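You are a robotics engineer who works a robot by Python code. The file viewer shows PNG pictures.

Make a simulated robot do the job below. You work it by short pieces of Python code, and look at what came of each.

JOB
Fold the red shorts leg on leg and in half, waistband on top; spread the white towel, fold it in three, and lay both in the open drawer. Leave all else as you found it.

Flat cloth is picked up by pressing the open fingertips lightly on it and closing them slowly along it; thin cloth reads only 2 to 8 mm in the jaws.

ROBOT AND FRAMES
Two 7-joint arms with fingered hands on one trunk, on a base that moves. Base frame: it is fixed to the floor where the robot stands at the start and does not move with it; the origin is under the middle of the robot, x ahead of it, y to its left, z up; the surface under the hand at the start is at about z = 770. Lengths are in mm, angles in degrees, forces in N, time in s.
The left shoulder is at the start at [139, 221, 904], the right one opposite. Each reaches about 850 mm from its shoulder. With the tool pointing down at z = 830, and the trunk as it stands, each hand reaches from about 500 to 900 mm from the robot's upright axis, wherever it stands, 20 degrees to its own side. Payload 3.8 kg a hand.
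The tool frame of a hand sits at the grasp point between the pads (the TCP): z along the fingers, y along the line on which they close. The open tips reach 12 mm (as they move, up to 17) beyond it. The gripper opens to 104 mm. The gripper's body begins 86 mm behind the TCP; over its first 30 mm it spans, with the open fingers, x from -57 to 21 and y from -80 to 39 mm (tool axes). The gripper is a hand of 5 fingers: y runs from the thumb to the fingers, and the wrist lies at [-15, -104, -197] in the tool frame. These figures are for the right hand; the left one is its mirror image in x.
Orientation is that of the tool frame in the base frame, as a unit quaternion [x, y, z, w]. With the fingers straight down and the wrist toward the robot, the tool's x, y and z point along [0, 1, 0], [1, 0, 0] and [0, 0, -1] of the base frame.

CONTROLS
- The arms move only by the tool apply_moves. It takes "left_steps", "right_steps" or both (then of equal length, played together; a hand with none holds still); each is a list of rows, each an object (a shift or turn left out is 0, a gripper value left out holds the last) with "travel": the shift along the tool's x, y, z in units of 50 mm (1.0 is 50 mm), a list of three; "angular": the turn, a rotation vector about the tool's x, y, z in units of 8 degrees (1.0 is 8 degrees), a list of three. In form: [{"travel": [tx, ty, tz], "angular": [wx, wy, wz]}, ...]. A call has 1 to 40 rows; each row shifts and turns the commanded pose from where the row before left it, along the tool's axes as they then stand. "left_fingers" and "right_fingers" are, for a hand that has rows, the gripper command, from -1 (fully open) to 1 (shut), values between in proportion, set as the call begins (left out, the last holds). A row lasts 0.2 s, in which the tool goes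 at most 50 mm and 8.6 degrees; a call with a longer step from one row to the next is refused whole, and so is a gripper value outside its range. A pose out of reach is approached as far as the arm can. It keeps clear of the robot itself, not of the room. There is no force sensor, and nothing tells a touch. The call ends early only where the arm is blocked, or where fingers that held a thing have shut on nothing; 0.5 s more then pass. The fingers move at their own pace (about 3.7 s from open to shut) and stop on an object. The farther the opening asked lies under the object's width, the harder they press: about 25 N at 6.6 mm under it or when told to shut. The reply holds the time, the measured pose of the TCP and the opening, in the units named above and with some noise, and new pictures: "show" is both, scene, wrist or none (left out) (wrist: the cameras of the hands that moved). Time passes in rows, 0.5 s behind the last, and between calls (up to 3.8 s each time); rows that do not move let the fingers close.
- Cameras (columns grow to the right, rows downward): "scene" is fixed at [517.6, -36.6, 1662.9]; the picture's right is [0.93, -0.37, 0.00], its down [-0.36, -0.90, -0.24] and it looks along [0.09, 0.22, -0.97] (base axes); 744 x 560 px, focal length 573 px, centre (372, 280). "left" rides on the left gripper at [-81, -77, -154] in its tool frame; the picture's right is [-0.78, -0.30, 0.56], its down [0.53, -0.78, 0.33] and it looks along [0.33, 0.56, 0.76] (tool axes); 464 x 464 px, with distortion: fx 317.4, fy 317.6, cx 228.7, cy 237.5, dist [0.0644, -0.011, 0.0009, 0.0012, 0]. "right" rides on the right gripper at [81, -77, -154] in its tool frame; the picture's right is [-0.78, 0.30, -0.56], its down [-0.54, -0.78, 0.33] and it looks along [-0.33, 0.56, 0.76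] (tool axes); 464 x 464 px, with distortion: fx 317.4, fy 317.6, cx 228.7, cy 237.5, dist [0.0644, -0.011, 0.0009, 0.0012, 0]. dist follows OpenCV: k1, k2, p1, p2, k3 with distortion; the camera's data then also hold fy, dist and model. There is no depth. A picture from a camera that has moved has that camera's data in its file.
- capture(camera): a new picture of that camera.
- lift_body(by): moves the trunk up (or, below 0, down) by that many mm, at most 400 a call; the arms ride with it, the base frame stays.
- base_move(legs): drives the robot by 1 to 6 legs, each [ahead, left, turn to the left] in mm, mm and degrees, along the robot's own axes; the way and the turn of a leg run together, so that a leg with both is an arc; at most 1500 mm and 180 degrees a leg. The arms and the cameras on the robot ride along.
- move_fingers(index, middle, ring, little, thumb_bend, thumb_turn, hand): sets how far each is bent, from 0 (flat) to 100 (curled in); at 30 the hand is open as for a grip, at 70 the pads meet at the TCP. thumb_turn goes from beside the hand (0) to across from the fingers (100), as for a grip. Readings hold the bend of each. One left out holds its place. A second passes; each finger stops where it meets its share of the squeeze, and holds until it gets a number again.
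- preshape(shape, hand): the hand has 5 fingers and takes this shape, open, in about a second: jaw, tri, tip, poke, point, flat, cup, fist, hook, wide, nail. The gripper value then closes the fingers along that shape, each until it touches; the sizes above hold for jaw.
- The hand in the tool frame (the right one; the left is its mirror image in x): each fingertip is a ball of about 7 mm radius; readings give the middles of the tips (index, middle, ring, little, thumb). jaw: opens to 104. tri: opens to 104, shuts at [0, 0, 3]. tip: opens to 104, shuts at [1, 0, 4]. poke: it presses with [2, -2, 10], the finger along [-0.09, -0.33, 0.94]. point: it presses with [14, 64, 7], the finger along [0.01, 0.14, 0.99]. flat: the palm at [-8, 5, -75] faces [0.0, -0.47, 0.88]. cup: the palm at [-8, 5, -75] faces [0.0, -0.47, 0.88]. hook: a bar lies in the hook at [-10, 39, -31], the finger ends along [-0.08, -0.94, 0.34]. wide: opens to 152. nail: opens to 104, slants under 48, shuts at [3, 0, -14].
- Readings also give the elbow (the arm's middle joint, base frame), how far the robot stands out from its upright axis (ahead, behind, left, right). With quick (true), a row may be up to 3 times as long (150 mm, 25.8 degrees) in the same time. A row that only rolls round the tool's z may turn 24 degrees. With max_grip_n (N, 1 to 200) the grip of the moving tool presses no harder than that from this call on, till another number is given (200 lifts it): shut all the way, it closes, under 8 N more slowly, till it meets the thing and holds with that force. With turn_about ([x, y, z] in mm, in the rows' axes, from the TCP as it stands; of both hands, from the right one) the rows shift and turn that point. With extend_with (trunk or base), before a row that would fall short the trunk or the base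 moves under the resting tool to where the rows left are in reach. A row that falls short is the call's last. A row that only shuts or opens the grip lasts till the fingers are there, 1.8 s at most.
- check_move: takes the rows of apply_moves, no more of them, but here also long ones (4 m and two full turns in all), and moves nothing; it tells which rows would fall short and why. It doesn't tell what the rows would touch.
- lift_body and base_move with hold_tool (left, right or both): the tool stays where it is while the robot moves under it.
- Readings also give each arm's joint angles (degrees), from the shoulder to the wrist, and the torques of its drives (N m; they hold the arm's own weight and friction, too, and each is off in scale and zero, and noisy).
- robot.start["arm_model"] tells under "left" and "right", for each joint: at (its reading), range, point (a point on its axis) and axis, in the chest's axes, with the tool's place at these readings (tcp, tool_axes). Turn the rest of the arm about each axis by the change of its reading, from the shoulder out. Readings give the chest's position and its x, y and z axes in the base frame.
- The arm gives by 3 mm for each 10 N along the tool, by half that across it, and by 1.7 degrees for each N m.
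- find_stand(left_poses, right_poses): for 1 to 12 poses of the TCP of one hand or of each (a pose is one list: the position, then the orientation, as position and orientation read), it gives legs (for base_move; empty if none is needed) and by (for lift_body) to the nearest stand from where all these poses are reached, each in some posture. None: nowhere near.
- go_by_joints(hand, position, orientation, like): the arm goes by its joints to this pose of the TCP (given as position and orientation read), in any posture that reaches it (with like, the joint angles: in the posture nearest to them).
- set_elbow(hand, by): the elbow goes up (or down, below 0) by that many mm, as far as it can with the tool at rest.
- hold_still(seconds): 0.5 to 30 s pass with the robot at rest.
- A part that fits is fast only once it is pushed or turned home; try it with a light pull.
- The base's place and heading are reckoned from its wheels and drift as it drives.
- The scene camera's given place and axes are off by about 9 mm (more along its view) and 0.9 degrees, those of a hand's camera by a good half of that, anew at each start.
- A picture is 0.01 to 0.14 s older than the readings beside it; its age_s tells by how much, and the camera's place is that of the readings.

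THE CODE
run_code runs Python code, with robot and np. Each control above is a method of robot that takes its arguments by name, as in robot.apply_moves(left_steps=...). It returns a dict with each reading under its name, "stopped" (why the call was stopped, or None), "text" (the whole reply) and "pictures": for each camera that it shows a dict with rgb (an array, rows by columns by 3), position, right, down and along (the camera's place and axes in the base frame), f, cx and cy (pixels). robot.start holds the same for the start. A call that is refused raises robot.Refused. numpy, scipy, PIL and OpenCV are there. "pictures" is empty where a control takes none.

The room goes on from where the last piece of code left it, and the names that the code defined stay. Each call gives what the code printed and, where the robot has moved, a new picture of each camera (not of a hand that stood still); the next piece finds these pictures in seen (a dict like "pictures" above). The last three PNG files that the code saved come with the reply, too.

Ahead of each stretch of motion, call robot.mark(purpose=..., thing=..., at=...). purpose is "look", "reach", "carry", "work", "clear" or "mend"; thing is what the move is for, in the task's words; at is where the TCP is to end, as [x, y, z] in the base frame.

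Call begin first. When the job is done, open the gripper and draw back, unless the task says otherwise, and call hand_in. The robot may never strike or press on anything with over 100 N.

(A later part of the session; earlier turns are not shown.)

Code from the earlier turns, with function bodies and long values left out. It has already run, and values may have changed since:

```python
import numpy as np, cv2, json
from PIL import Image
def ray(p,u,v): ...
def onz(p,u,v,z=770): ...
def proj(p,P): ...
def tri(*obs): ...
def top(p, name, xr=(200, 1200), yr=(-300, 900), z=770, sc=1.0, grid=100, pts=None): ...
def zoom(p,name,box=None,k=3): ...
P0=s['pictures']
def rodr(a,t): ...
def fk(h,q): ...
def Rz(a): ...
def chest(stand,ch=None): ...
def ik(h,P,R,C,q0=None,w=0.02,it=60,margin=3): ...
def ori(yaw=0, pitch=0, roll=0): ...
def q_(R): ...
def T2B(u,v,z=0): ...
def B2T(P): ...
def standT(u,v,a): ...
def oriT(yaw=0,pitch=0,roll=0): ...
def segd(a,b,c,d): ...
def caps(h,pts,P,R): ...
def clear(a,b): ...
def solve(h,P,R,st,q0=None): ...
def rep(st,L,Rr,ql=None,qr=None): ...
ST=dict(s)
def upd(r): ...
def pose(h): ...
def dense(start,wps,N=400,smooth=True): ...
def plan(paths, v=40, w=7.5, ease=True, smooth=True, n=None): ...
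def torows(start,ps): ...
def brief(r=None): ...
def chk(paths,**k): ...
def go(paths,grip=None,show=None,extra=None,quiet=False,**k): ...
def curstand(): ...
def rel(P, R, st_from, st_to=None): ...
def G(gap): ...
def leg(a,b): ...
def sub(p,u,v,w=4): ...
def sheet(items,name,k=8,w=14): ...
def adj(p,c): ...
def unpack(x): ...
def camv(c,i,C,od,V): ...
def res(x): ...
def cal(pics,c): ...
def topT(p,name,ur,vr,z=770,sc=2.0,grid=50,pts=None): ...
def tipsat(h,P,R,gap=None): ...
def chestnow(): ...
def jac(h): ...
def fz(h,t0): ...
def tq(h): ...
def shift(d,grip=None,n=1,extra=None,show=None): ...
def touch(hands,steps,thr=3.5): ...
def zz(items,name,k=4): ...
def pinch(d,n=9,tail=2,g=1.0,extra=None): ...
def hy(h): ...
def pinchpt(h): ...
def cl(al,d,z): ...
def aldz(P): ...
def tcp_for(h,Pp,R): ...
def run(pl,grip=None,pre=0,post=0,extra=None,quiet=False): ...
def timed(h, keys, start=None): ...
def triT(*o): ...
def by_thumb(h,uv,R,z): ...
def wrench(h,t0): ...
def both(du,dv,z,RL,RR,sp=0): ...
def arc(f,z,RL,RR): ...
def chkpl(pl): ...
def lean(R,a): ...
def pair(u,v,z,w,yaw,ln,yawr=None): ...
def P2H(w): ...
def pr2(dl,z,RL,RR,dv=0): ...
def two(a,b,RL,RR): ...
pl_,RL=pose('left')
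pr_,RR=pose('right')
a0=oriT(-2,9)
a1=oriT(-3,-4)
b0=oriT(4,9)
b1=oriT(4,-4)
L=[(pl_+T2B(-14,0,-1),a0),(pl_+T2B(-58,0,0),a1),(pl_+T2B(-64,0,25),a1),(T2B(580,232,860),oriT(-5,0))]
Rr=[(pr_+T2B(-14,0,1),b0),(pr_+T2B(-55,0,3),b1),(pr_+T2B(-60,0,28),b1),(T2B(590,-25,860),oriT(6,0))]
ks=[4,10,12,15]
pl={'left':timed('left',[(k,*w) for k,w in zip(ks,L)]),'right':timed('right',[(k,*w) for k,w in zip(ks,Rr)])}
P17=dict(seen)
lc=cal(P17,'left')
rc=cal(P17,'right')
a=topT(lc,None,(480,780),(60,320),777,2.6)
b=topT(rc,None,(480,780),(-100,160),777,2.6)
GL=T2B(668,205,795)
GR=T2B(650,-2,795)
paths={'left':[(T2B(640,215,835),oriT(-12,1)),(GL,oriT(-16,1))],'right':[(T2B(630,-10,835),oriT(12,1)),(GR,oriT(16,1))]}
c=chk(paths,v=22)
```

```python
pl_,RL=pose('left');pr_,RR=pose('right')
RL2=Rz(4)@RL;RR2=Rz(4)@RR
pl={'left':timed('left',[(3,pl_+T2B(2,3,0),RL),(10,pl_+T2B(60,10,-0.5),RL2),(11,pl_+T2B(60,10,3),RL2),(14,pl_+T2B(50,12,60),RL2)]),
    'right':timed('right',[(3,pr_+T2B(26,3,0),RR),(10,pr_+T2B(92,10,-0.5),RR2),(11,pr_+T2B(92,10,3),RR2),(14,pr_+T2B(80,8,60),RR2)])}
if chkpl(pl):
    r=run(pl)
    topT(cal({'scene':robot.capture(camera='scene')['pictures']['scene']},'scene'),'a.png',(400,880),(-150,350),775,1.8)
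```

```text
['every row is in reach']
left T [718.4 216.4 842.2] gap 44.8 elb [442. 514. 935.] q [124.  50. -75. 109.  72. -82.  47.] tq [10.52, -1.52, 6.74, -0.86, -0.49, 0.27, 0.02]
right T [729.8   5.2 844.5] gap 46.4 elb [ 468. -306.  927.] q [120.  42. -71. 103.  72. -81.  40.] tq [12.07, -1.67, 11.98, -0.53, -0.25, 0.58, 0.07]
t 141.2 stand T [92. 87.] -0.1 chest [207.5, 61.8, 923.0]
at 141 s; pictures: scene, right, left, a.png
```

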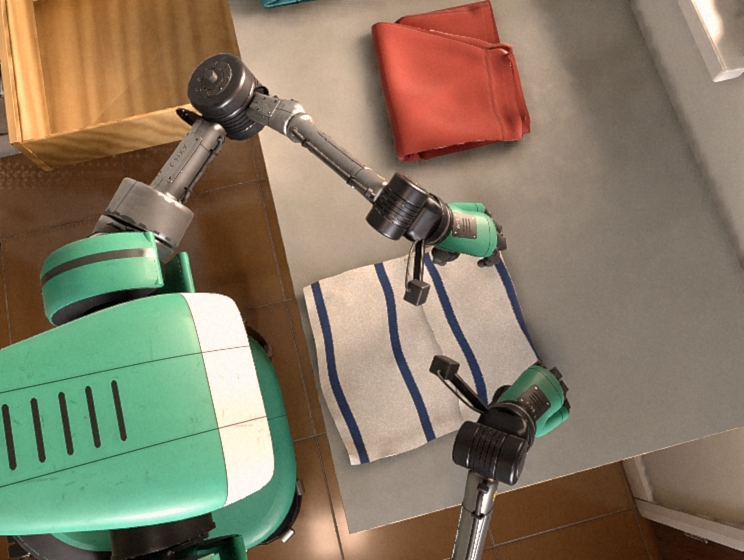

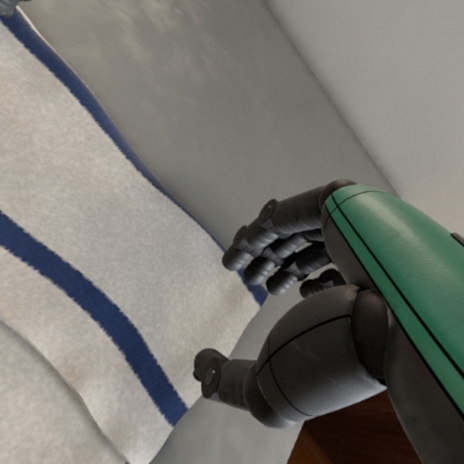

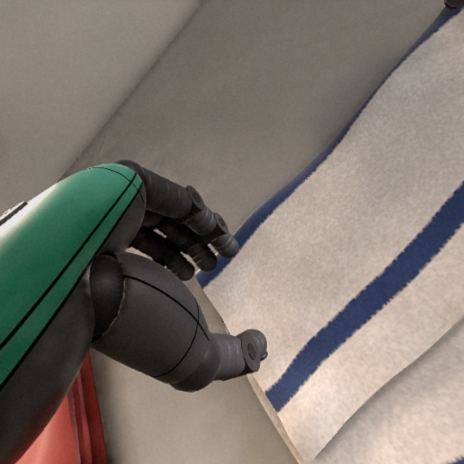

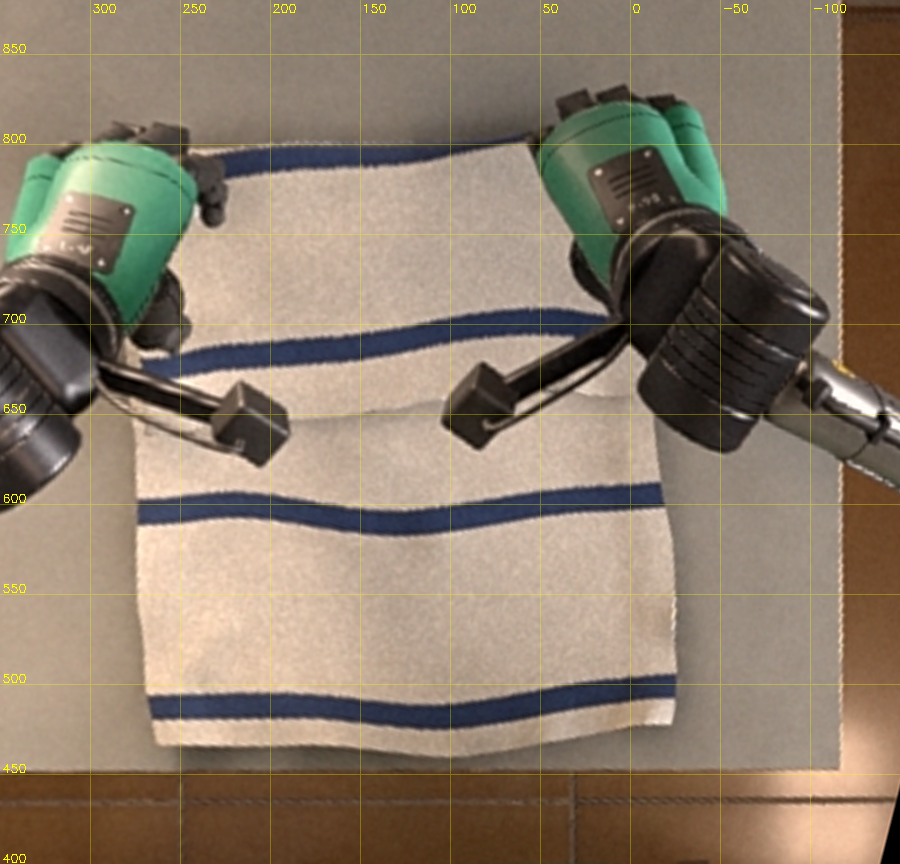

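```python
robot.mark(purpose='reach',thing='white towel: near corners',at=T2B(490,-15,845).round().tolist())
r=upd(robot.base_move(legs=[leg(curstand(),standT(-30,105,0))]));brief(r)
paths={'left':[(T2B(484,228,845),oriT(-8,3))],'right':[(T2B(494,-18,845),oriT(10,3))]}
c=chk(paths,v=30)
if 'every row' in c['text']: r=go(paths,v=30)
```

```text
left T [601.1 234.3 842.1] gap 44.8 elb [325. 531. 935.] q [124.  50. -75. 109.  73. -82.  47.] tq [10.64, -0.78, 6.68, -0.51, -0.45, 0.27, 0.01]
right T [613.1  23.2 843.8] gap 46.4 elb [ 351. -288.  927.] q [120.  42. -71. 103.  72. -81.  40.] tq [12.04, -1.13, 12.26, -0.21, -0.27, 0.5, 0.12]
t 143.1 stand T [-24. 107.] 0.2 chest [93.7, 94.3, 923.0]
6 rows: every row is in reach
left fingertips at the last pose, as now bent (base frame): [[537.0, 148.0, 843.0], [541.0, 164.0, 843.0], [546.0, 180.0, 847.0], [551.0, 195.0, 859.0], [479.0, 170.0, 840.0]]
right fingertips at the last pose, as now bent (base frame): [[516.0, -76.0, 843.0], [518.0, -93.0, 843.0], [518.0, -109.0, 846.0], [521.0, -125.0, 859.0], [456.0, -84.0, 840.0]]
left T [483.6 227.5 844.5] gap 44.8 elb [287. 562. 940.] q [126.  59. -71. 135.  74. -90.  66.] tq [7.2, -1.52, 5.39, -1.68, -0.62, 0.08, 0.07]
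right T [493.3 -18.6 845.1] gap 46.4 elb [ 290. -350.  928.] q [121.  58. -67. 133.  73. -90.  62.] tq [8.04, -1.9, 9.28, -2.4, -0.43, 0.26, 0.06]
t 144.7 stand T [-24. 107.] 0.2 chest [93.4, 94.3, 922.7]
at 145 s; pictures: scene, right, left
```

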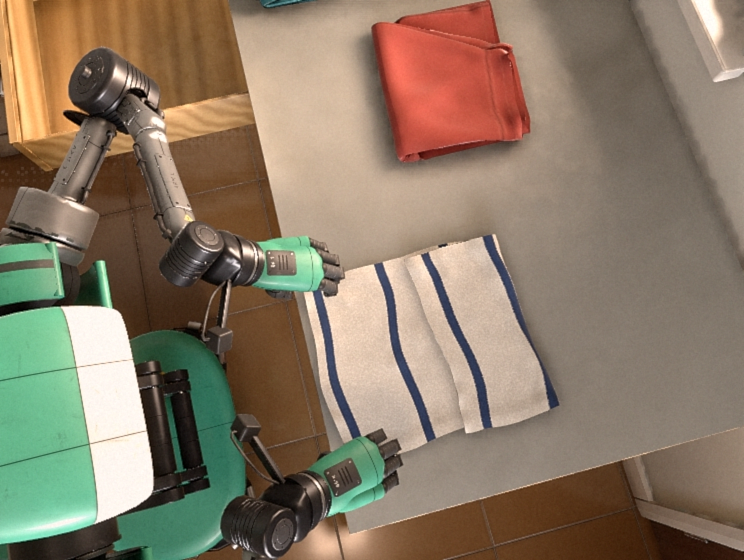

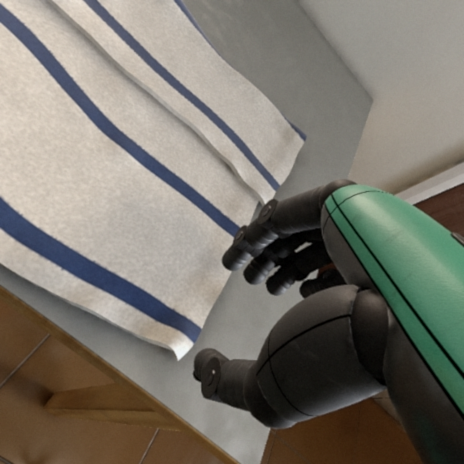

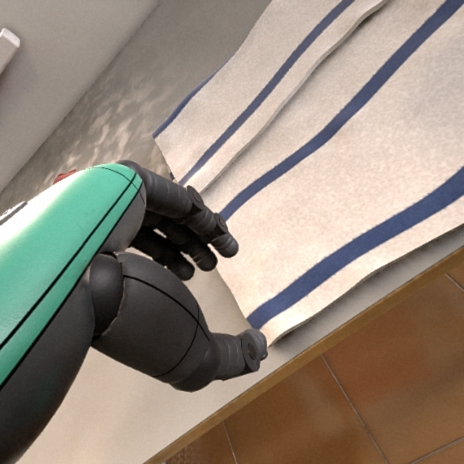

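```python
P18=dict(seen);lc=cal(P18,'left');rc=cal(P18,'right')
RL=oriT(-12,4);RR=oriT(12,4)
GL=by_thumb('left',(456,237),RL,787);GR=by_thumb('right',(462,-29),RR,787)
a=topT(lc,None,(430,850),(130,320),773,2.4,pts=[B2T(t) for t in tipsat('left',GL,RL)])
b=topT(rc,None,(430,850),(-90,100),773,2.4,pts=[B2T(t) for t in tipsat('right',GR,RR)])
c=topT(cal(P18,'scene'),None,(430,850),(-60,320),773,2.4)
Image.fromarray(np.hstack([a,b,c])).save('plan.png')
```

```text
at 145 s; pictures: plan.png
```

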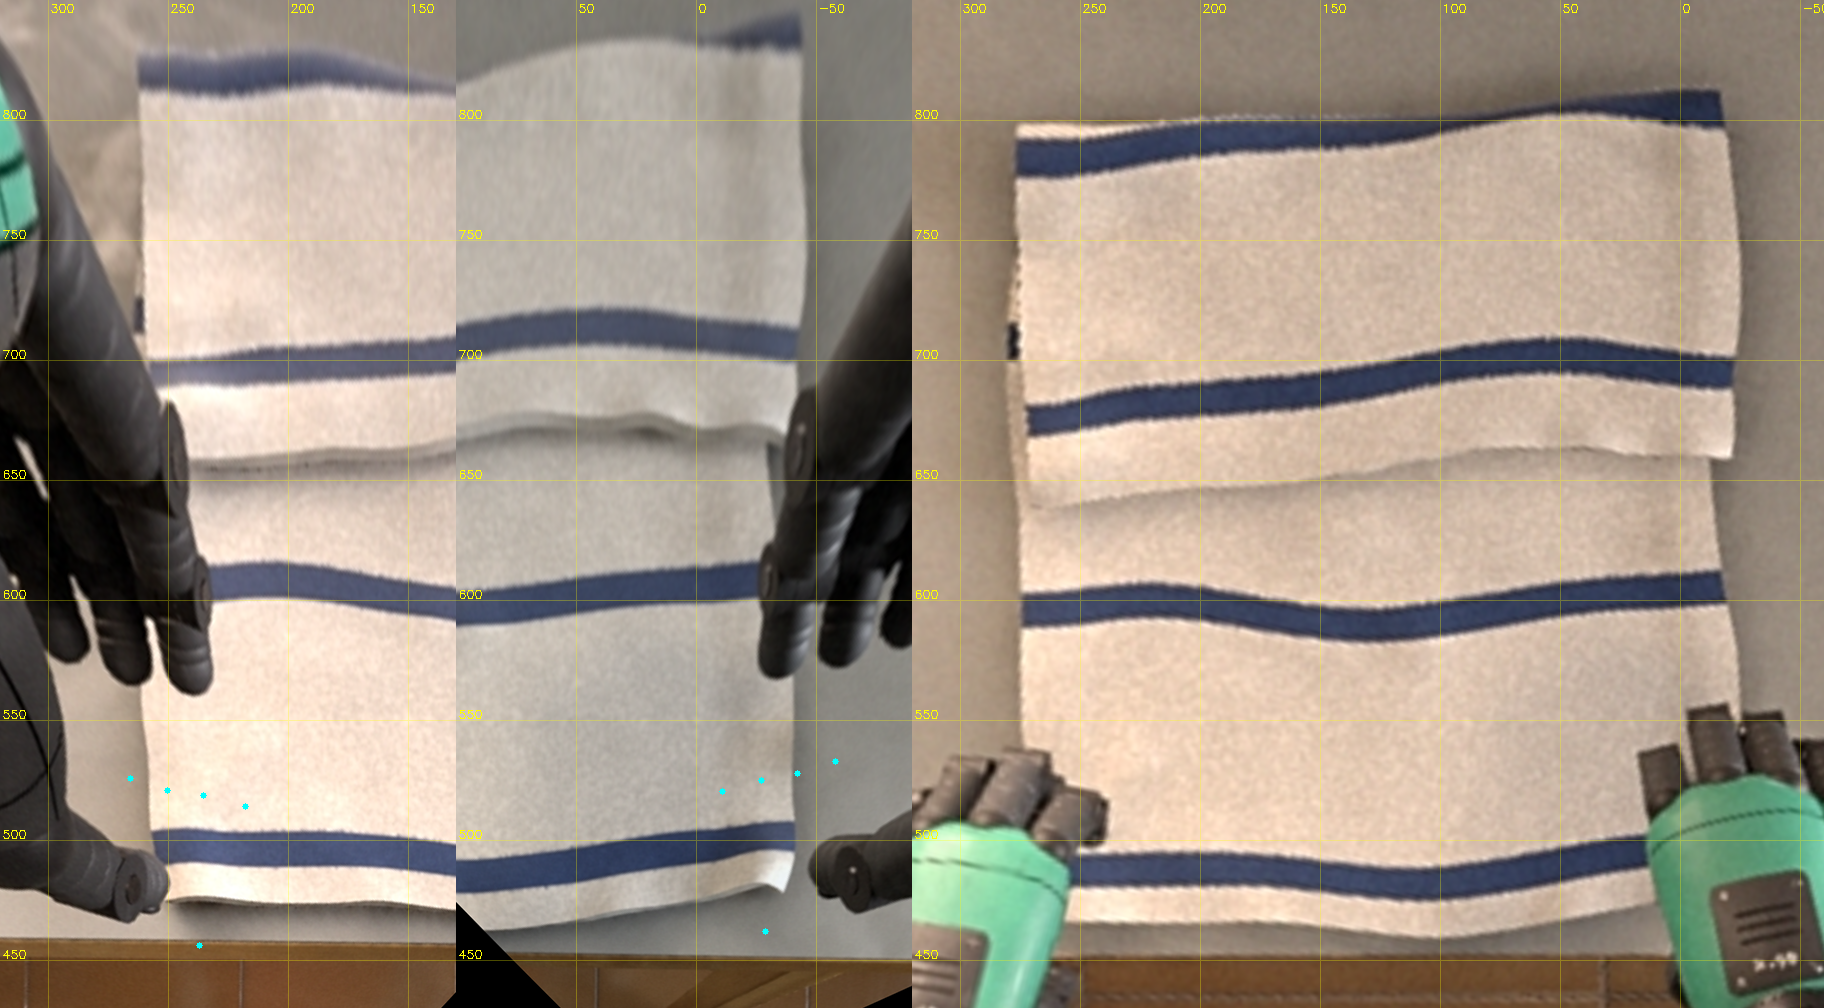

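```python
GL=by_thumb('left',(461,239),RL,787);GR=by_thumb('right',(465,-25),RR,787)
paths={'left':[(GL+[0,0,25],RL),(GL,RL)],'right':[(GR+[0,0,25],RR),(GR,RR)]}
c=chk(paths,v=18)
if 'every row' in c['text']:
    robot.mark(purpose='reach',thing='white towel: near corners',at=GR.round().tolist())
    r=go(paths,v=18,quiet=True)
    T0=touch(['left','right'],[4,2.5,2,2],thr=3)
    brief()
```

```text
5 rows: every row is in reach
left fingertips at the last pose, as now bent (base frame): [[543.0, 150.0, 785.0], [549.0, 166.0, 786.0], [555.0, 181.0, 790.0], [561.0, 196.0, 802.0], [488.0, 176.0, 782.0]]
right fingertips at the last pose, as now bent (base frame): [[518.0, -75.0, 785.0], [520.0, -92.0, 785.0], [520.0, -108.0, 788.0], [524.0, -124.0, 801.0], [458.0, -86.0, 782.0]]
left z 783.9 F 0.0 [53.0, 52.0, 52.0, 53.0, 54.0, 100.0] | right z 784.0 F 1.0 [52.0, 52.0, 52.0, 52.0, 52.0, 100.0] | 
left z 782.5 F 2.1 [53.0, 52.0, 52.0, 53.0, 54.0, 100.0] | right z 782.7 F 5.6 [52.0, 52.0, 52.0, 52.0, 52.0, 100.0] | 
left z 782.2 F 5.0 [52.0, 52.0, 52.0, 53.0, 53.0, 100.0] | 
left T [490.5 233.1 782.2] gap 45.1 elb [270. 577. 911.] q [117.  64. -75. 138.  64. -81.  63.] tq [5.72, -0.78, 3.44, -0.68, -0.03, -0.15, -0.08]
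right T [495.1 -18.5 782.6] gap 46.4 elb [ 276. -361.  901.] q [113.  62. -71. 137.  63. -82.  62.] tq [6.64, -0.57, 8.09, -0.23, -0.11, -0.04, 0.0]
t 147.9 stand T [-24. 107.] 0.2 chest [92.6, 94.4, 922.8]
at 148 s; pictures: scene, right, left
```

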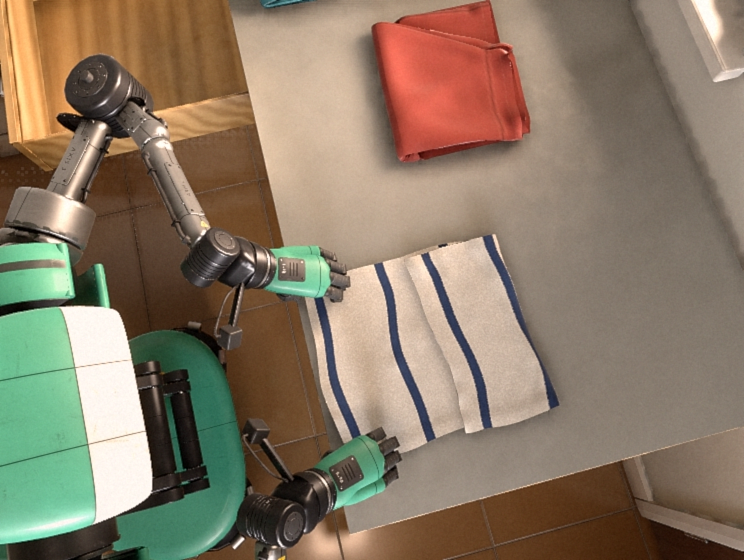

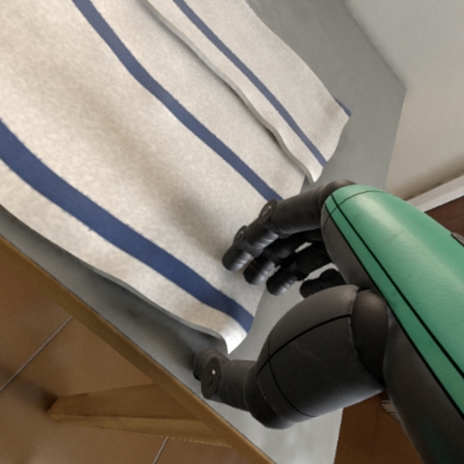

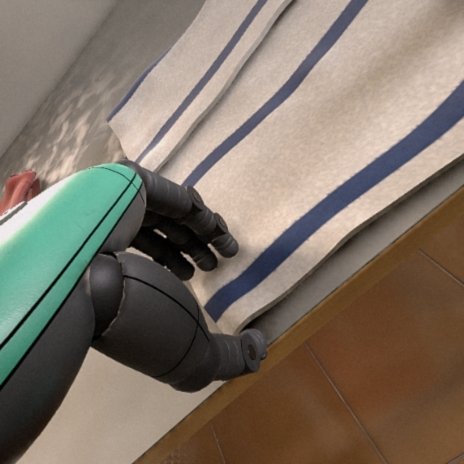

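```python
r=pinch({'left':21*hy('left')+[0,0,-0.5],'right':21*hy('right')+[0,0,-0.5]},n=8,tail=3,extra={'show':'wrist'})
print(ST['left_fingertips'],ST['right_fingertips'])
Pg=r['pictures']
zz([(Pg['left'],(170,230,330,380)),(Pg['right'],(130,230,290,380))],'z.png',k=4.5)
pl0=B2T(pinchpt('left'));pr0=B2T(pinchpt('right'));print(pl0,pr0)
w=[pr2(5,808,oriT(-11,2),oriT(11,2)),pr2(50,868,oriT(-9,0),oriT(9,0),2),pr2(130,895,oriT(-7,-3),oriT(7,-3),4)]
robot.mark(purpose='work',thing='white towel: fold in three',at=w[-1][1][0].round().tolist())
r=go(P2H(w),v=22)
```

```text
left T [510.7 227.8 782.6] gap 0.0 elb [281. 569. 913.] q [118.  61. -77. 134.  64. -80.  62.] tq [6.05, 0.01, 3.89, -0.52, -0.03, -0.4, -0.09]
right T [514.7 -14.  783.2] gap 0.0 elb [ 287. -353.  902.] q [114.  60. -73. 133.  63. -81.  61.] tq [7.06, -0.15, 7.88, -1.08, -0.27, 0.1, 0.07]
t 150.6 stand T [-24. 107.] 0.2 chest [92.6, 94.2, 922.2]
[[-6.4, 0.3, 4.0], [13.7, 1.6, 3.7], [26.6, 1.0, 0.5], [43.1, 1.4, -12.5], [-0.3, -12.5, 2.7]] [[5.3, 4.2, 4.4], [-9.5, 3.6, 3.0], [-27.3, -1.4, 0.5], [-42.8, 2.8, -12.2], [0.6, -9.1, 3.5]]
[505.61574942 230.65919931 778.91832825] [512.52917776 -15.15661555 779.4225789 ]
left T [642.7 232.5 893.4] gap 0.0 elb [355. 486. 962.] q [129.  38. -74.  90.  75. -89.  43.] tq [11.05, -0.15, 6.3, -0.11, -0.5, 0.4, 0.1]
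right T [646.8  -9.4 895. ] gap 0.0 elb [ 364. -263.  957.] q [127.  36. -71.  88.  73. -91.  42.] tq [12.87, -0.53, 11.22, -0.09, -0.35, 0.56, 0.14]
t 153.2 stand T [-24. 107.] 0.2 chest [93.6, 94.1, 922.7]
at 153 s; pictures: scene, right, left, z.png
```

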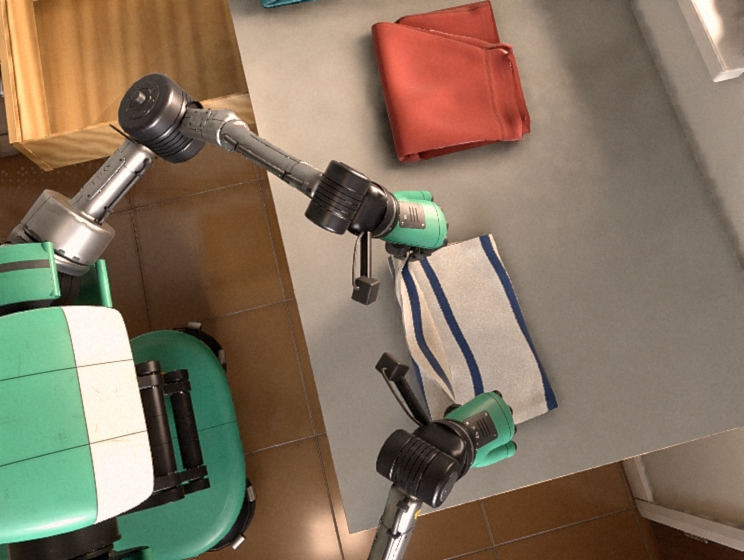

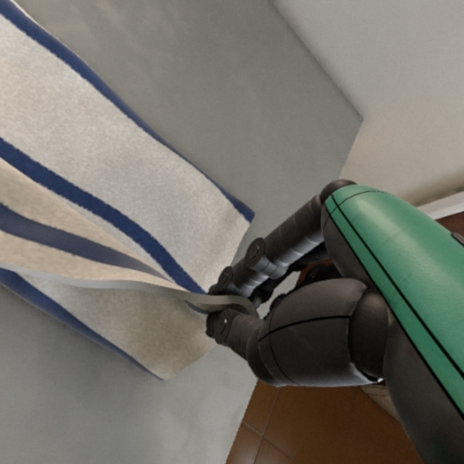

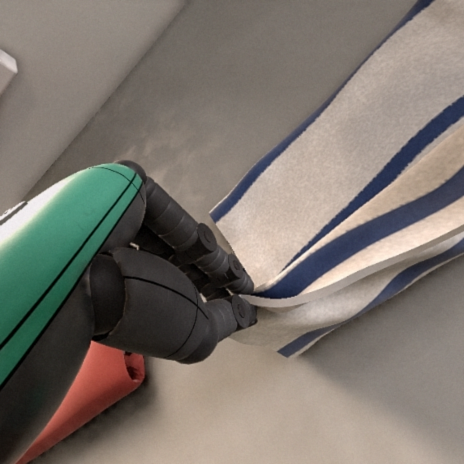

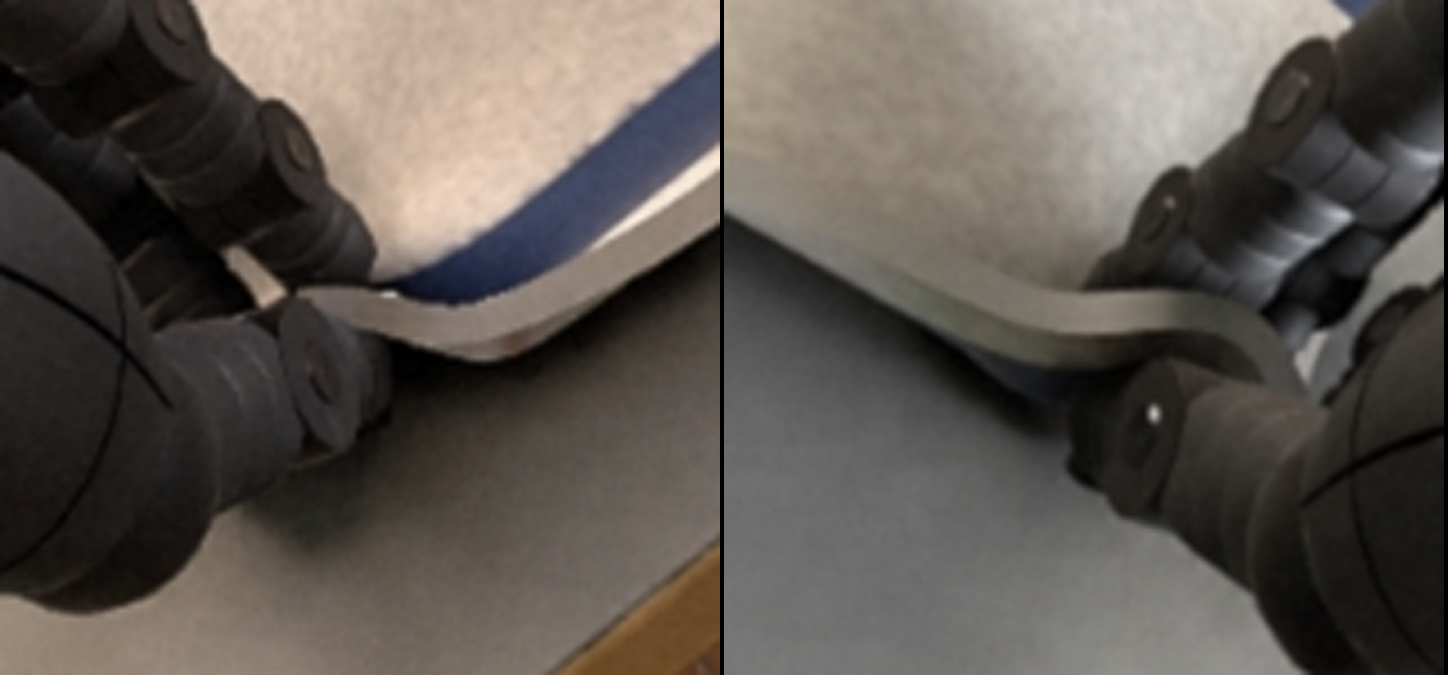

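```python
w=[two((705,237,878),(715,-15,878),oriT(-5,-12),oriT(5,-12)),two((752,237,835),(763,-15,835),oriT(-4,-8),oriT(4,-8)),two((771,237,802),(783,-15,803),oriT(-4,-4),oriT(4,-3))]
paths=P2H(w);c=chk(paths,v=22)
if 'every row' in c['text']:
    robot.mark(purpose='work',thing='white towel: fold in three',at=w[-1][1][0].round().tolist())
    r=go(paths,v=22)
    topT(cal({'scene':robot.capture(camera='scene')['pictures']['scene']},'scene'),'a.png',(550,880),(-150,350),780,2)
```

```text
10 rows: every row is in reach
left fingertips at the last pose, as now bent (base frame): [[801.0, 126.0, 801.0], [804.0, 142.0, 800.0], [806.0, 158.0, 805.0], [812.0, 173.0, 817.0], [788.0, 133.0, 803.0]]
right fingertips at the last pose, as now bent (base frame): [[781.0, -112.0, 801.0], [779.0, -128.0, 803.0], [774.0, -146.0, 806.0], [776.0, -162.0, 818.0], [767.0, -117.0, 804.0]]
left T [776.7 236.8 805.8] gap 0.0 elb [398. 396. 936.] q [122.  19. -78.  50.  70. -74.  27.] tq [13.96, 0.34, 4.81, 1.22, -0.24, 0.41, 0.11]
right T [785.7 -14.4 806. ] gap 0.0 elb [ 402. -170.  934.] q [122.  16. -76.  47.  68. -73.  26.] tq [16.44, -0.13, 8.52, 2.03, -0.19, 0.61, 0.2]
t 156.0 stand T [-24. 107.] 0.2 chest [93.2, 94.1, 923.9]
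at 156 s; pictures: scene, right, left, a.png
```

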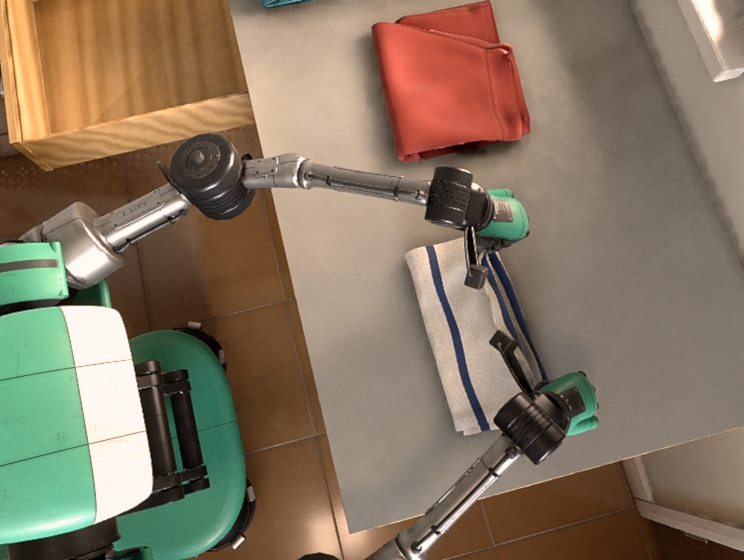

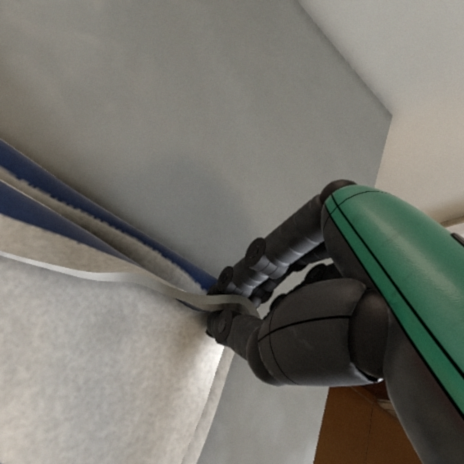

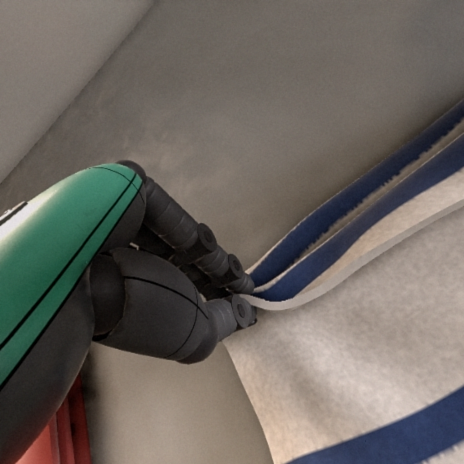

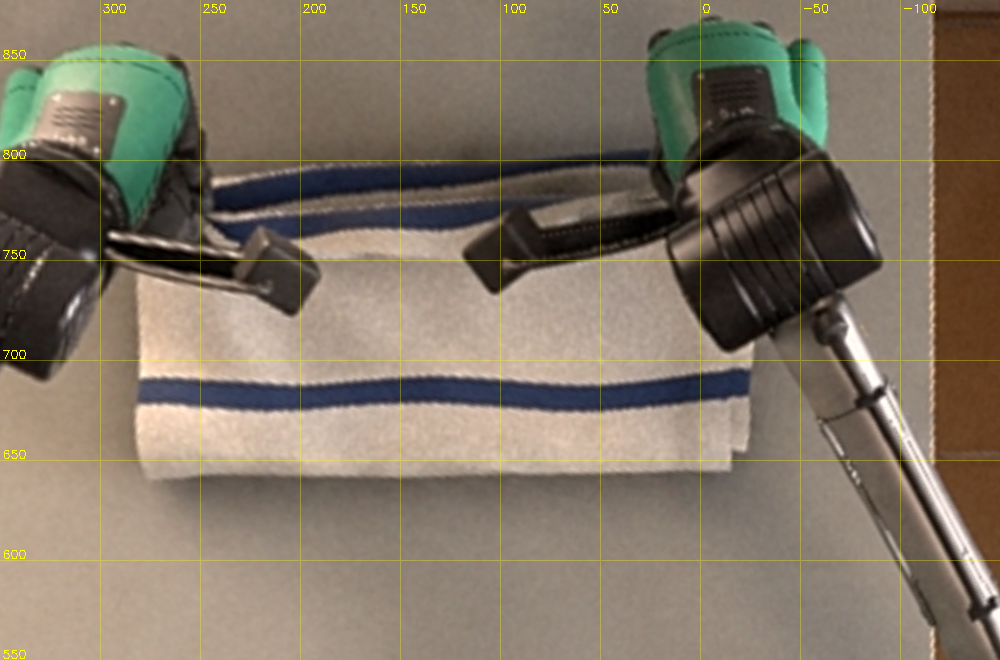

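```python
pl_,RL=pose('left');pr_,RR=pose('right')
L=[(pl_+T2B(12,0,3),oriT(-4,1)),(pl_+T2B(46,0,10),oriT(-4,12)),(pl_+T2B(50,0,35),oriT(-4,14)),(T2B(760,262,890),oriT(-8,6))]
Rr=[(pr_+T2B(12,0,4),oriT(4,2)),(pr_+T2B(46,0,11),oriT(4,13)),(pr_+T2B(50,0,36),oriT(4,15)),(T2B(760,35,890),oriT(14,6))]
ks=[4,9,11,15]
pl={'left':timed('left',[(k,*w) for k,w in zip(ks,L)]),'right':timed('right',[(k,*w) for k,w in zip(ks,Rr)])}
if chkpl(pl):
    robot.mark(purpose='clear',thing='white towel',at=Rr[-1][0].round().tolist())
    r=run(pl,grip={'left':G(46),'right':G(46)},pre=3)
```

```text
['every row is in reach']
left T [759.2 261.8 889.7] gap 46.1 elb [374. 454. 959.] q [128.  31. -77.  67.  70. -72.  29.] tq [13.44, -1.32, 6.08, 0.32, -0.25, 0.47, 0.01]
right T [759.4  34.3 890.7] gap 45.8 elb [ 393. -194.  959.] q [126.  21. -74.  62.  68. -72.  28.] tq [14.73, -1.42, 9.76, 1.1, -0.16, 0.64, 0.06]
t 161.2 stand T [-24. 107.] 0.2 chest [92.7, 94.3, 924.0]
at 161 s; pictures: scene, right, left
```

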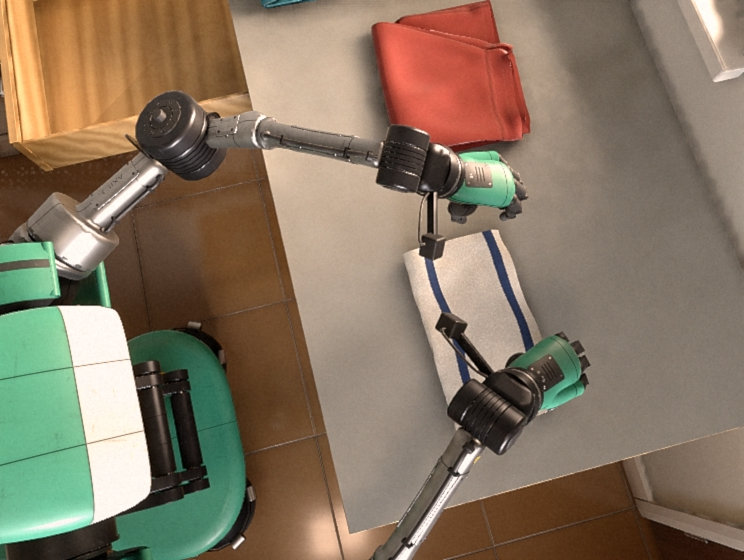

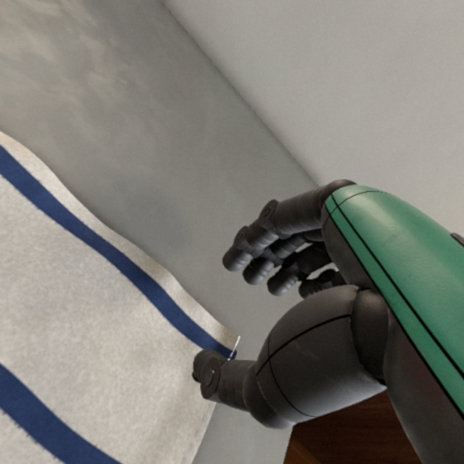

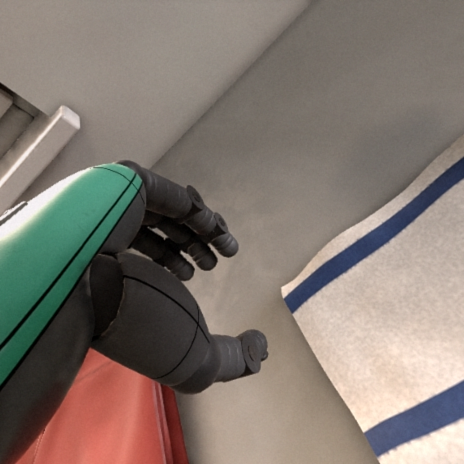

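```python
P19=dict(seen)
zoom(P0['left'],'a.png',(0,330,240,464),6)
zoom(P19['scene'],'b.png',(0,0,270,190),5)
sc=cal(P19,'scene');l0=cal(P0,'left')
def plane(p,a,b):
    o,d1=ray(p,*a);_,d2=ray(p,*b);n=np.cross(d1,d2);return o,n/np.linalg.norm(n)
def vz_line(obs,u):
    A=[];B=[]
    for p,a,b in obs:
        o,n=plane(p,a,b);o=B2T(o);n=B2T(n);A.append(n[1:]);B.append(n@o-n[0]*u)
    return np.linalg.solve(A,B).round(1)
print('right wall top',vz_line([(sc,(24,141),(247,92)),(l0,(113,376),(111,463))],380))
print('right wall bottom',vz_line([(sc,(52,169),(254,123)),(l0,(160,382),(165,463))],380))
```

```text
right wall top [664.2 732.1]
right wall bottom [662.6 624.8]
at 161 s; pictures: a.png, b.png
```

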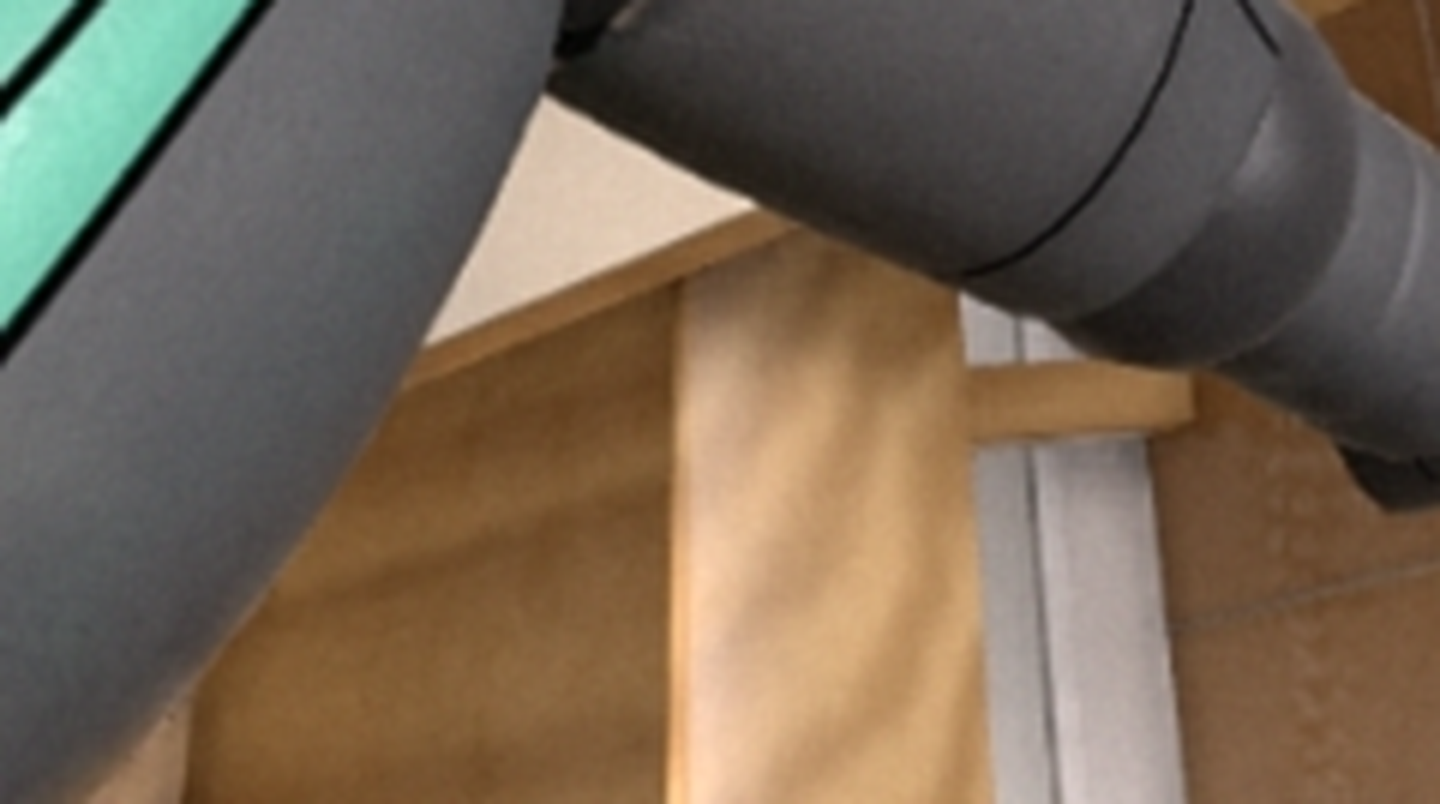

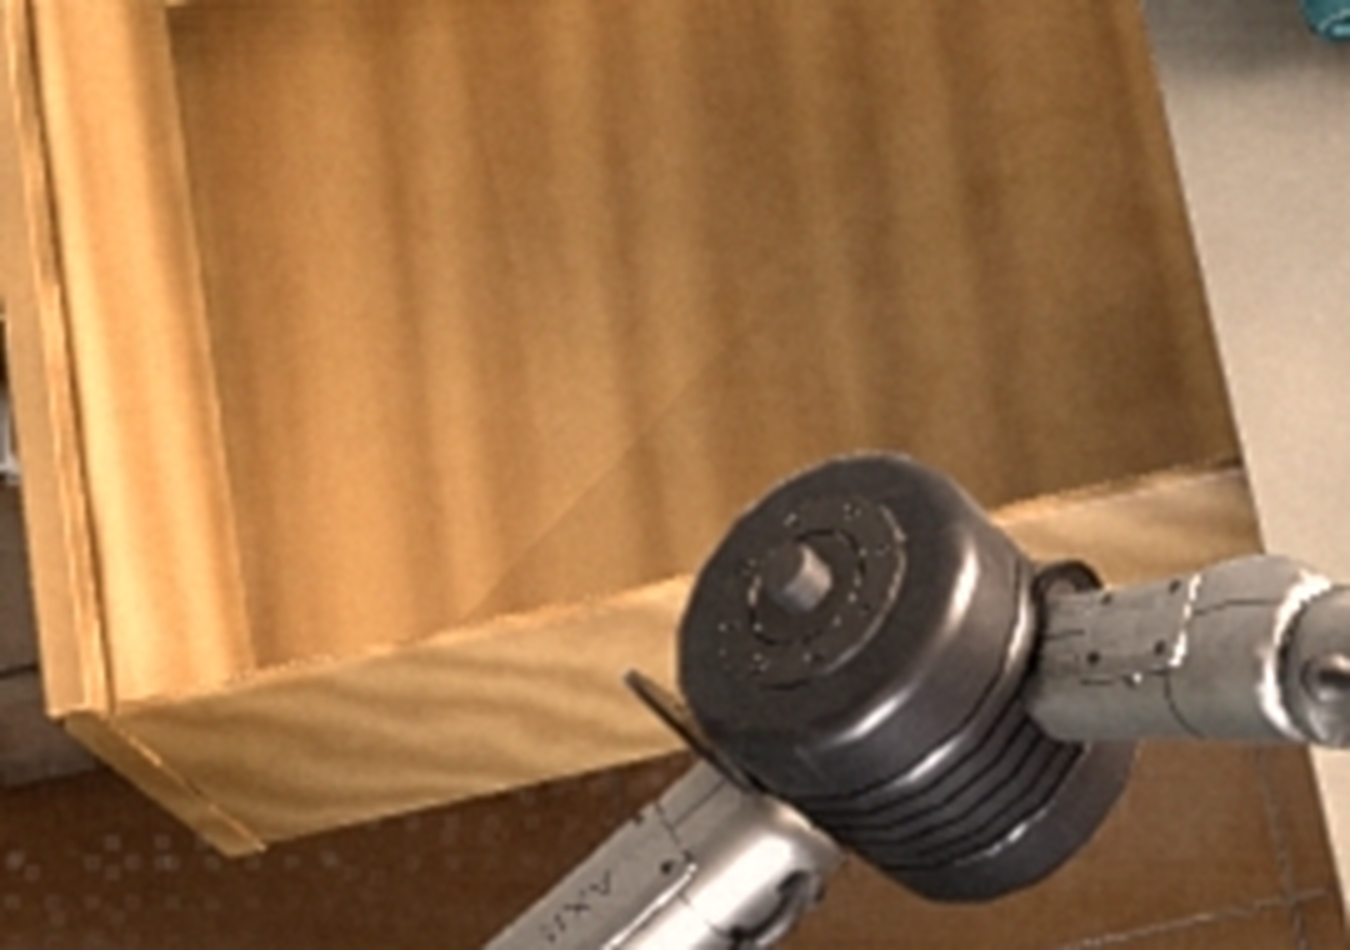

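```python
for z in(625,635,645):
    print(z,'far front floor corner',B2T(onz(sc,33.5,1.7,z)).round(),'front floor near',B2T(onz(sc,51,132,z)).round(),'left cam far wall',B2T(onz(l0,31.5,455,z)).round())
print('front top inner',B2T(onz(sc,22.5,140,732)).round(),B2T(onz(sc,7,1,732)).round(),'front outer',B2T(onz(sc,10,142,740)).round())
print('under the table, floor seen to',B2T(onz(l0,90,391,635)).round())
topT(sc,'a.png',(550,1000),(-100,800),785,1.4)
```

```text
625 far front floor corner [  34. 1061.  625.] front floor near [ 35. 742. 625.] left cam far wall [ 386. 1063.  625.]
635 far front floor corner [  39. 1052.  635.] front floor near [ 40. 735. 635.] left cam far wall [ 385. 1046.  635.]
645 far front floor corner [  43. 1042.  645.] front floor near [ 45. 728. 645.] left cam far wall [ 384. 1028.  645.]
front top inner [ 32. 666. 732.] [ 33. 971. 732.] front outer [ 14. 662. 740.]
under the table, floor seen to [469. 854. 635.]
at 161 s; pictures: a.png
```

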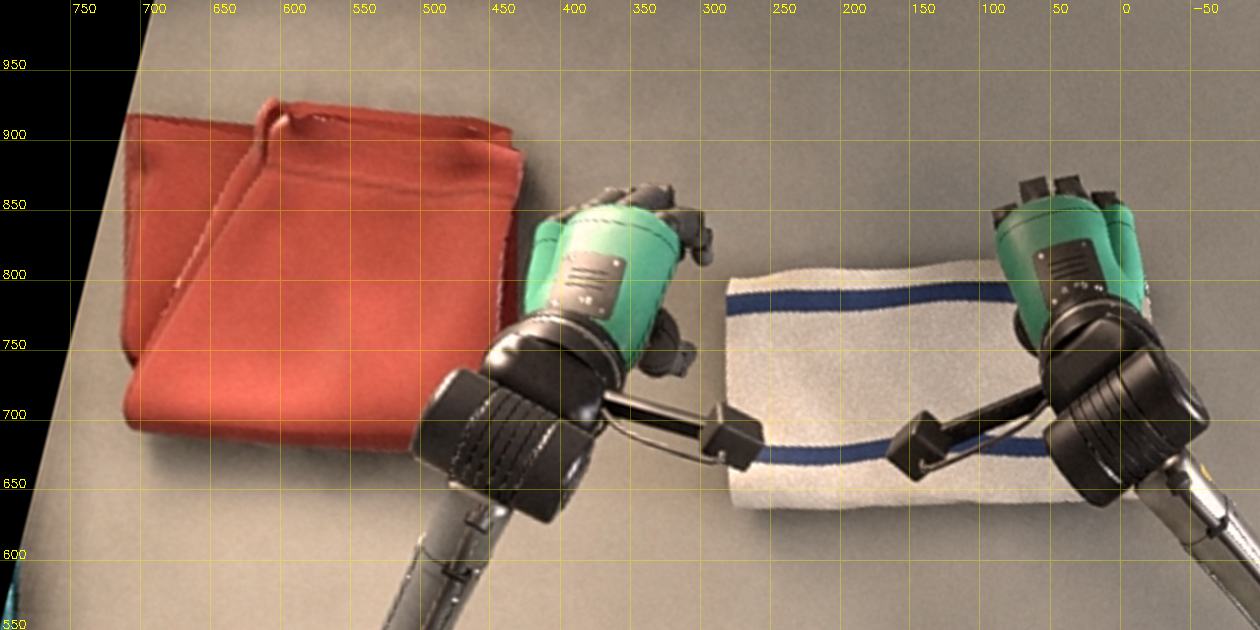

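```python
def pr_at(u,v,z,w,yaw,ln):
    return (T2B(u,v+w/2,z),lean(oriT(-yaw),ln)),(T2B(u,v-w/2,z),lean(oriT(yaw),ln))
for st in[(-80,350,45),(-120,350,40),(-60,340,50)]:
    S=standT(*st);print(st);ql,qr=ST['left_joint angles'],ST['right_joint angles']
    for a in[(430,848,900,190,18,15),(250,848,670,190,18,0),(230,848,800,200,17,0),(86,848,655,200,17,-18)]:
        ql,qr=rep(S,*pr_at(*a),ql,qr)
print([B2T(onz(sc,u,v,0)).round()[:2].tolist() for u,v in((0,157),(0,350),(0,559),(12,150))],B2T(onz(l0,197,463,0)).round())
```

```text
(-80, 350, 45)
 L [124.  20. -67.  47. 104. -69. -39.] 0.2 elb [ 10. 858. 947.] 
 R [ 136.   24.  -84.   97.   56. -110.   86.] 0.1 elb [428. 417. 994.]  clear 40
 L [ 99.  54. -72.  90.  99. -62. -34.] 0.0 elb [-160.  895.  853.] 
 R [ 114.   10.  -93.  108.   54. -108.  120.] 0.1 elb [399. 485. 883.]  clear 40
 L [111.  56. -66.  90. 104. -76. -28.] 0.0 elb [-164.  899.  896.] 
 R [ 133.    8.  -87.  106.   75. -112.  121.] 0.1 elb [383. 487. 985.]  clear 46
 L [ 99.  73. -74. 103. 100. -76. -33.] 0.0 elb [-252.  876.  877.] 
 R [116.  -5. -94. 105.  70. -98. 139.] 0.0 elb [340. 538. 894.]  clear 46
(-120, 350, 40)
 L [125.  20. -66.  40. 103. -69. -41.] 0.3 elb [ 12. 849. 952.] 
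 R [ 135.   18.  -85.   88.   54. -103.   80.] 0.1 elb [380. 399. 994.]  clear 40
 L [ 99.  56. -70.  87.  99. -61. -33.] 0.0 elb [-161.  900.  854.] 
 R [ 113.    8.  -92.  102.   51. -104.  113.] 0.1 elb [363. 451. 881.]  clear 40
 L [111.  58. -66.  88. 103. -75. -27.] 0.0 elb [-166.  904.  896.] 
 R [ 128.    6.  -83.  101.   67. -112.  111.] 0.0 elb [351. 458. 959.]  clear 46
 L [ 98.  75. -73. 102.  99. -75. -31.] 0.0 elb [-255.  885.  879.] 
 R [ 110.   -5.  -90.  102.   64. -101.  129.] 0.0 elb [314. 498. 865.]  clear 46
(-60, 340, 50)
 L [125.  12. -66.  39. 106. -70. -44.] 0.0 elb [ 20. 834. 954.] 
 R [ 139.   29.  -87.  101.   59. -112.   90.] 0.0 elb [ 449.  426. 1005.]  clear 40
 L [100.  48. -72.  85.  99. -63. -37.] 0.0 elb [-154.  879.  849.] 
 R [ 117.   13.  -96.  110.   58. -108.  126.] 0.1 elb [415. 507. 898.]  clear 40
 L [112.  49. -67.  86. 104. -77. -31.] 0.0 elb [-159.  884.  896.] 
 R [ 136.   10.  -89.  108.   79. -112.  125.] 0.0 elb [397. 505. 996.]  clear 46
 L [100.  67. -75.  99.  99. -78. -35.] 0.0 elb [-246.  862.  870.] 
 R [119.  -4. -96. 106.  74. -97. 144.] 0.0 elb [350. 559. 907.]  clear 46
[[-415.0, 1115.0], [-472.0, 496.0], [-524.0, -70.0], [-376.0, 1130.0]] [ 267. 1109.    0.]
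at 161 s; pictures: none, as the robot has not moved
```

```python
paths={'left':[(T2B(662,213,850),oriT(-10,6))],'right':[(T2B(664,9,850),oriT(22,6))]}
c=chk(paths,v=28)
if 'every row' in c['text']:
    robot.mark(purpose='reach',thing='white towel: near fold',at=paths['right'][0][0].round().tolist())
    r=go(paths,v=28,grip={'left':G(66),'right':G(66)})
```

```text
6 rows: every row is in reach
left fingertips at the last pose, as now bent (base frame): [[712.0, 109.0, 849.0], [717.0, 125.0, 849.0], [722.0, 141.0, 853.0], [728.0, 155.0, 865.0], [655.0, 133.0, 844.0]]
right fingertips at the last pose, as now bent (base frame): [[687.0, -65.0, 849.0], [691.0, -82.0, 849.0], [695.0, -98.0, 853.0], [699.0, -112.0, 865.0], [630.0, -86.0, 844.0]]
left T [662.3 213.3 850.6] gap 65.6 elb [350. 499. 942.] q [125.  42. -78.  98.  67. -76.  47.] tq [11.5, -1.27, 6.87, -0.45, -0.47, 0.35, 0.01]
right T [663.8   9.2 850.2] gap 65.9 elb [ 353. -286.  926.] q [120.  41. -72.  95.  72. -73.  32.] tq [12.81, 0.18, 12.27, 0.44, -0.23, 0.64, 0.1]
t 163.0 stand T [-24. 107.] 0.2 chest [93.4, 94.2, 923.7]
at 163 s; pictures: scene, right, left
```

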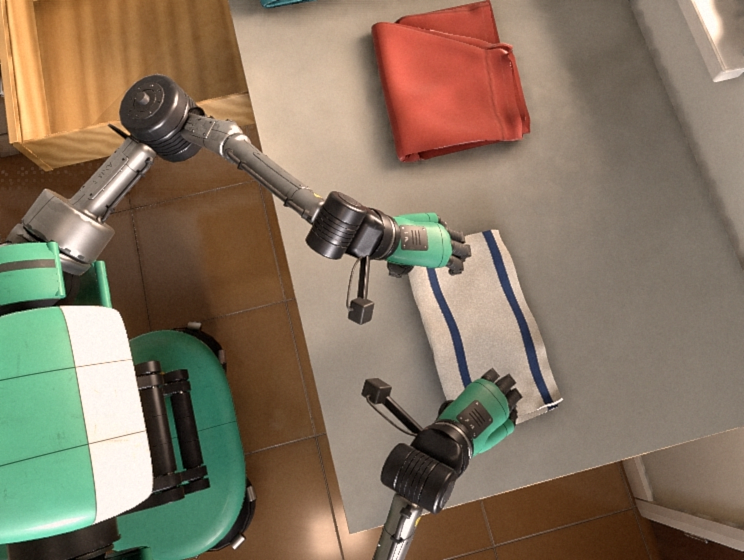

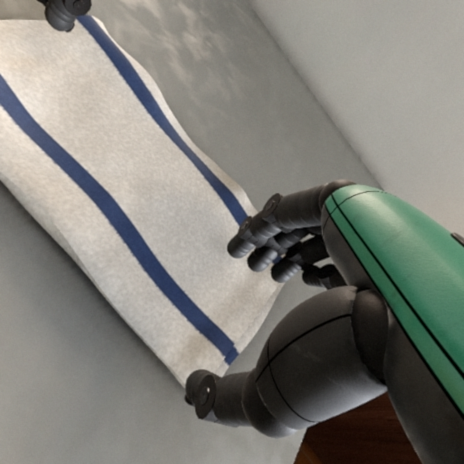

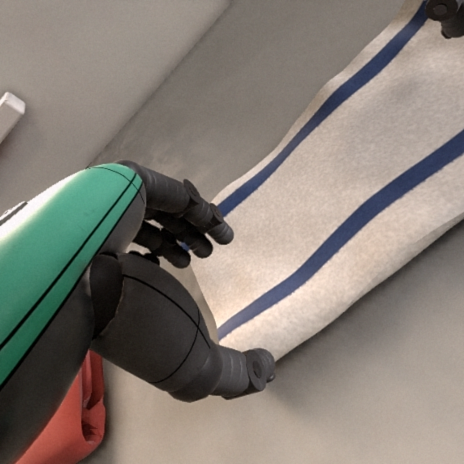

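```python
P20=dict(seen);lc=cal(P20,'left');rc=cal(P20,'right')
RL=oriT(-10,6);RR=oriT(20,6)
GL=by_thumb('left',(627,218),RL,789);GR=by_thumb('right',(629,-2),RR,789)
a=topT(lc,None,(590,850),(100,320),778,2.6,pts=[B2T(t) for t in tipsat('left',GL,RL)])
b=topT(rc,None,(590,850),(-90,130),778,2.6,pts=[B2T(t) for t in tipsat('right',GR,RR)])
Image.fromarray(np.hstack([a,b])).save('plan.png')
```

```text
at 163 s; pictures: plan.png
```

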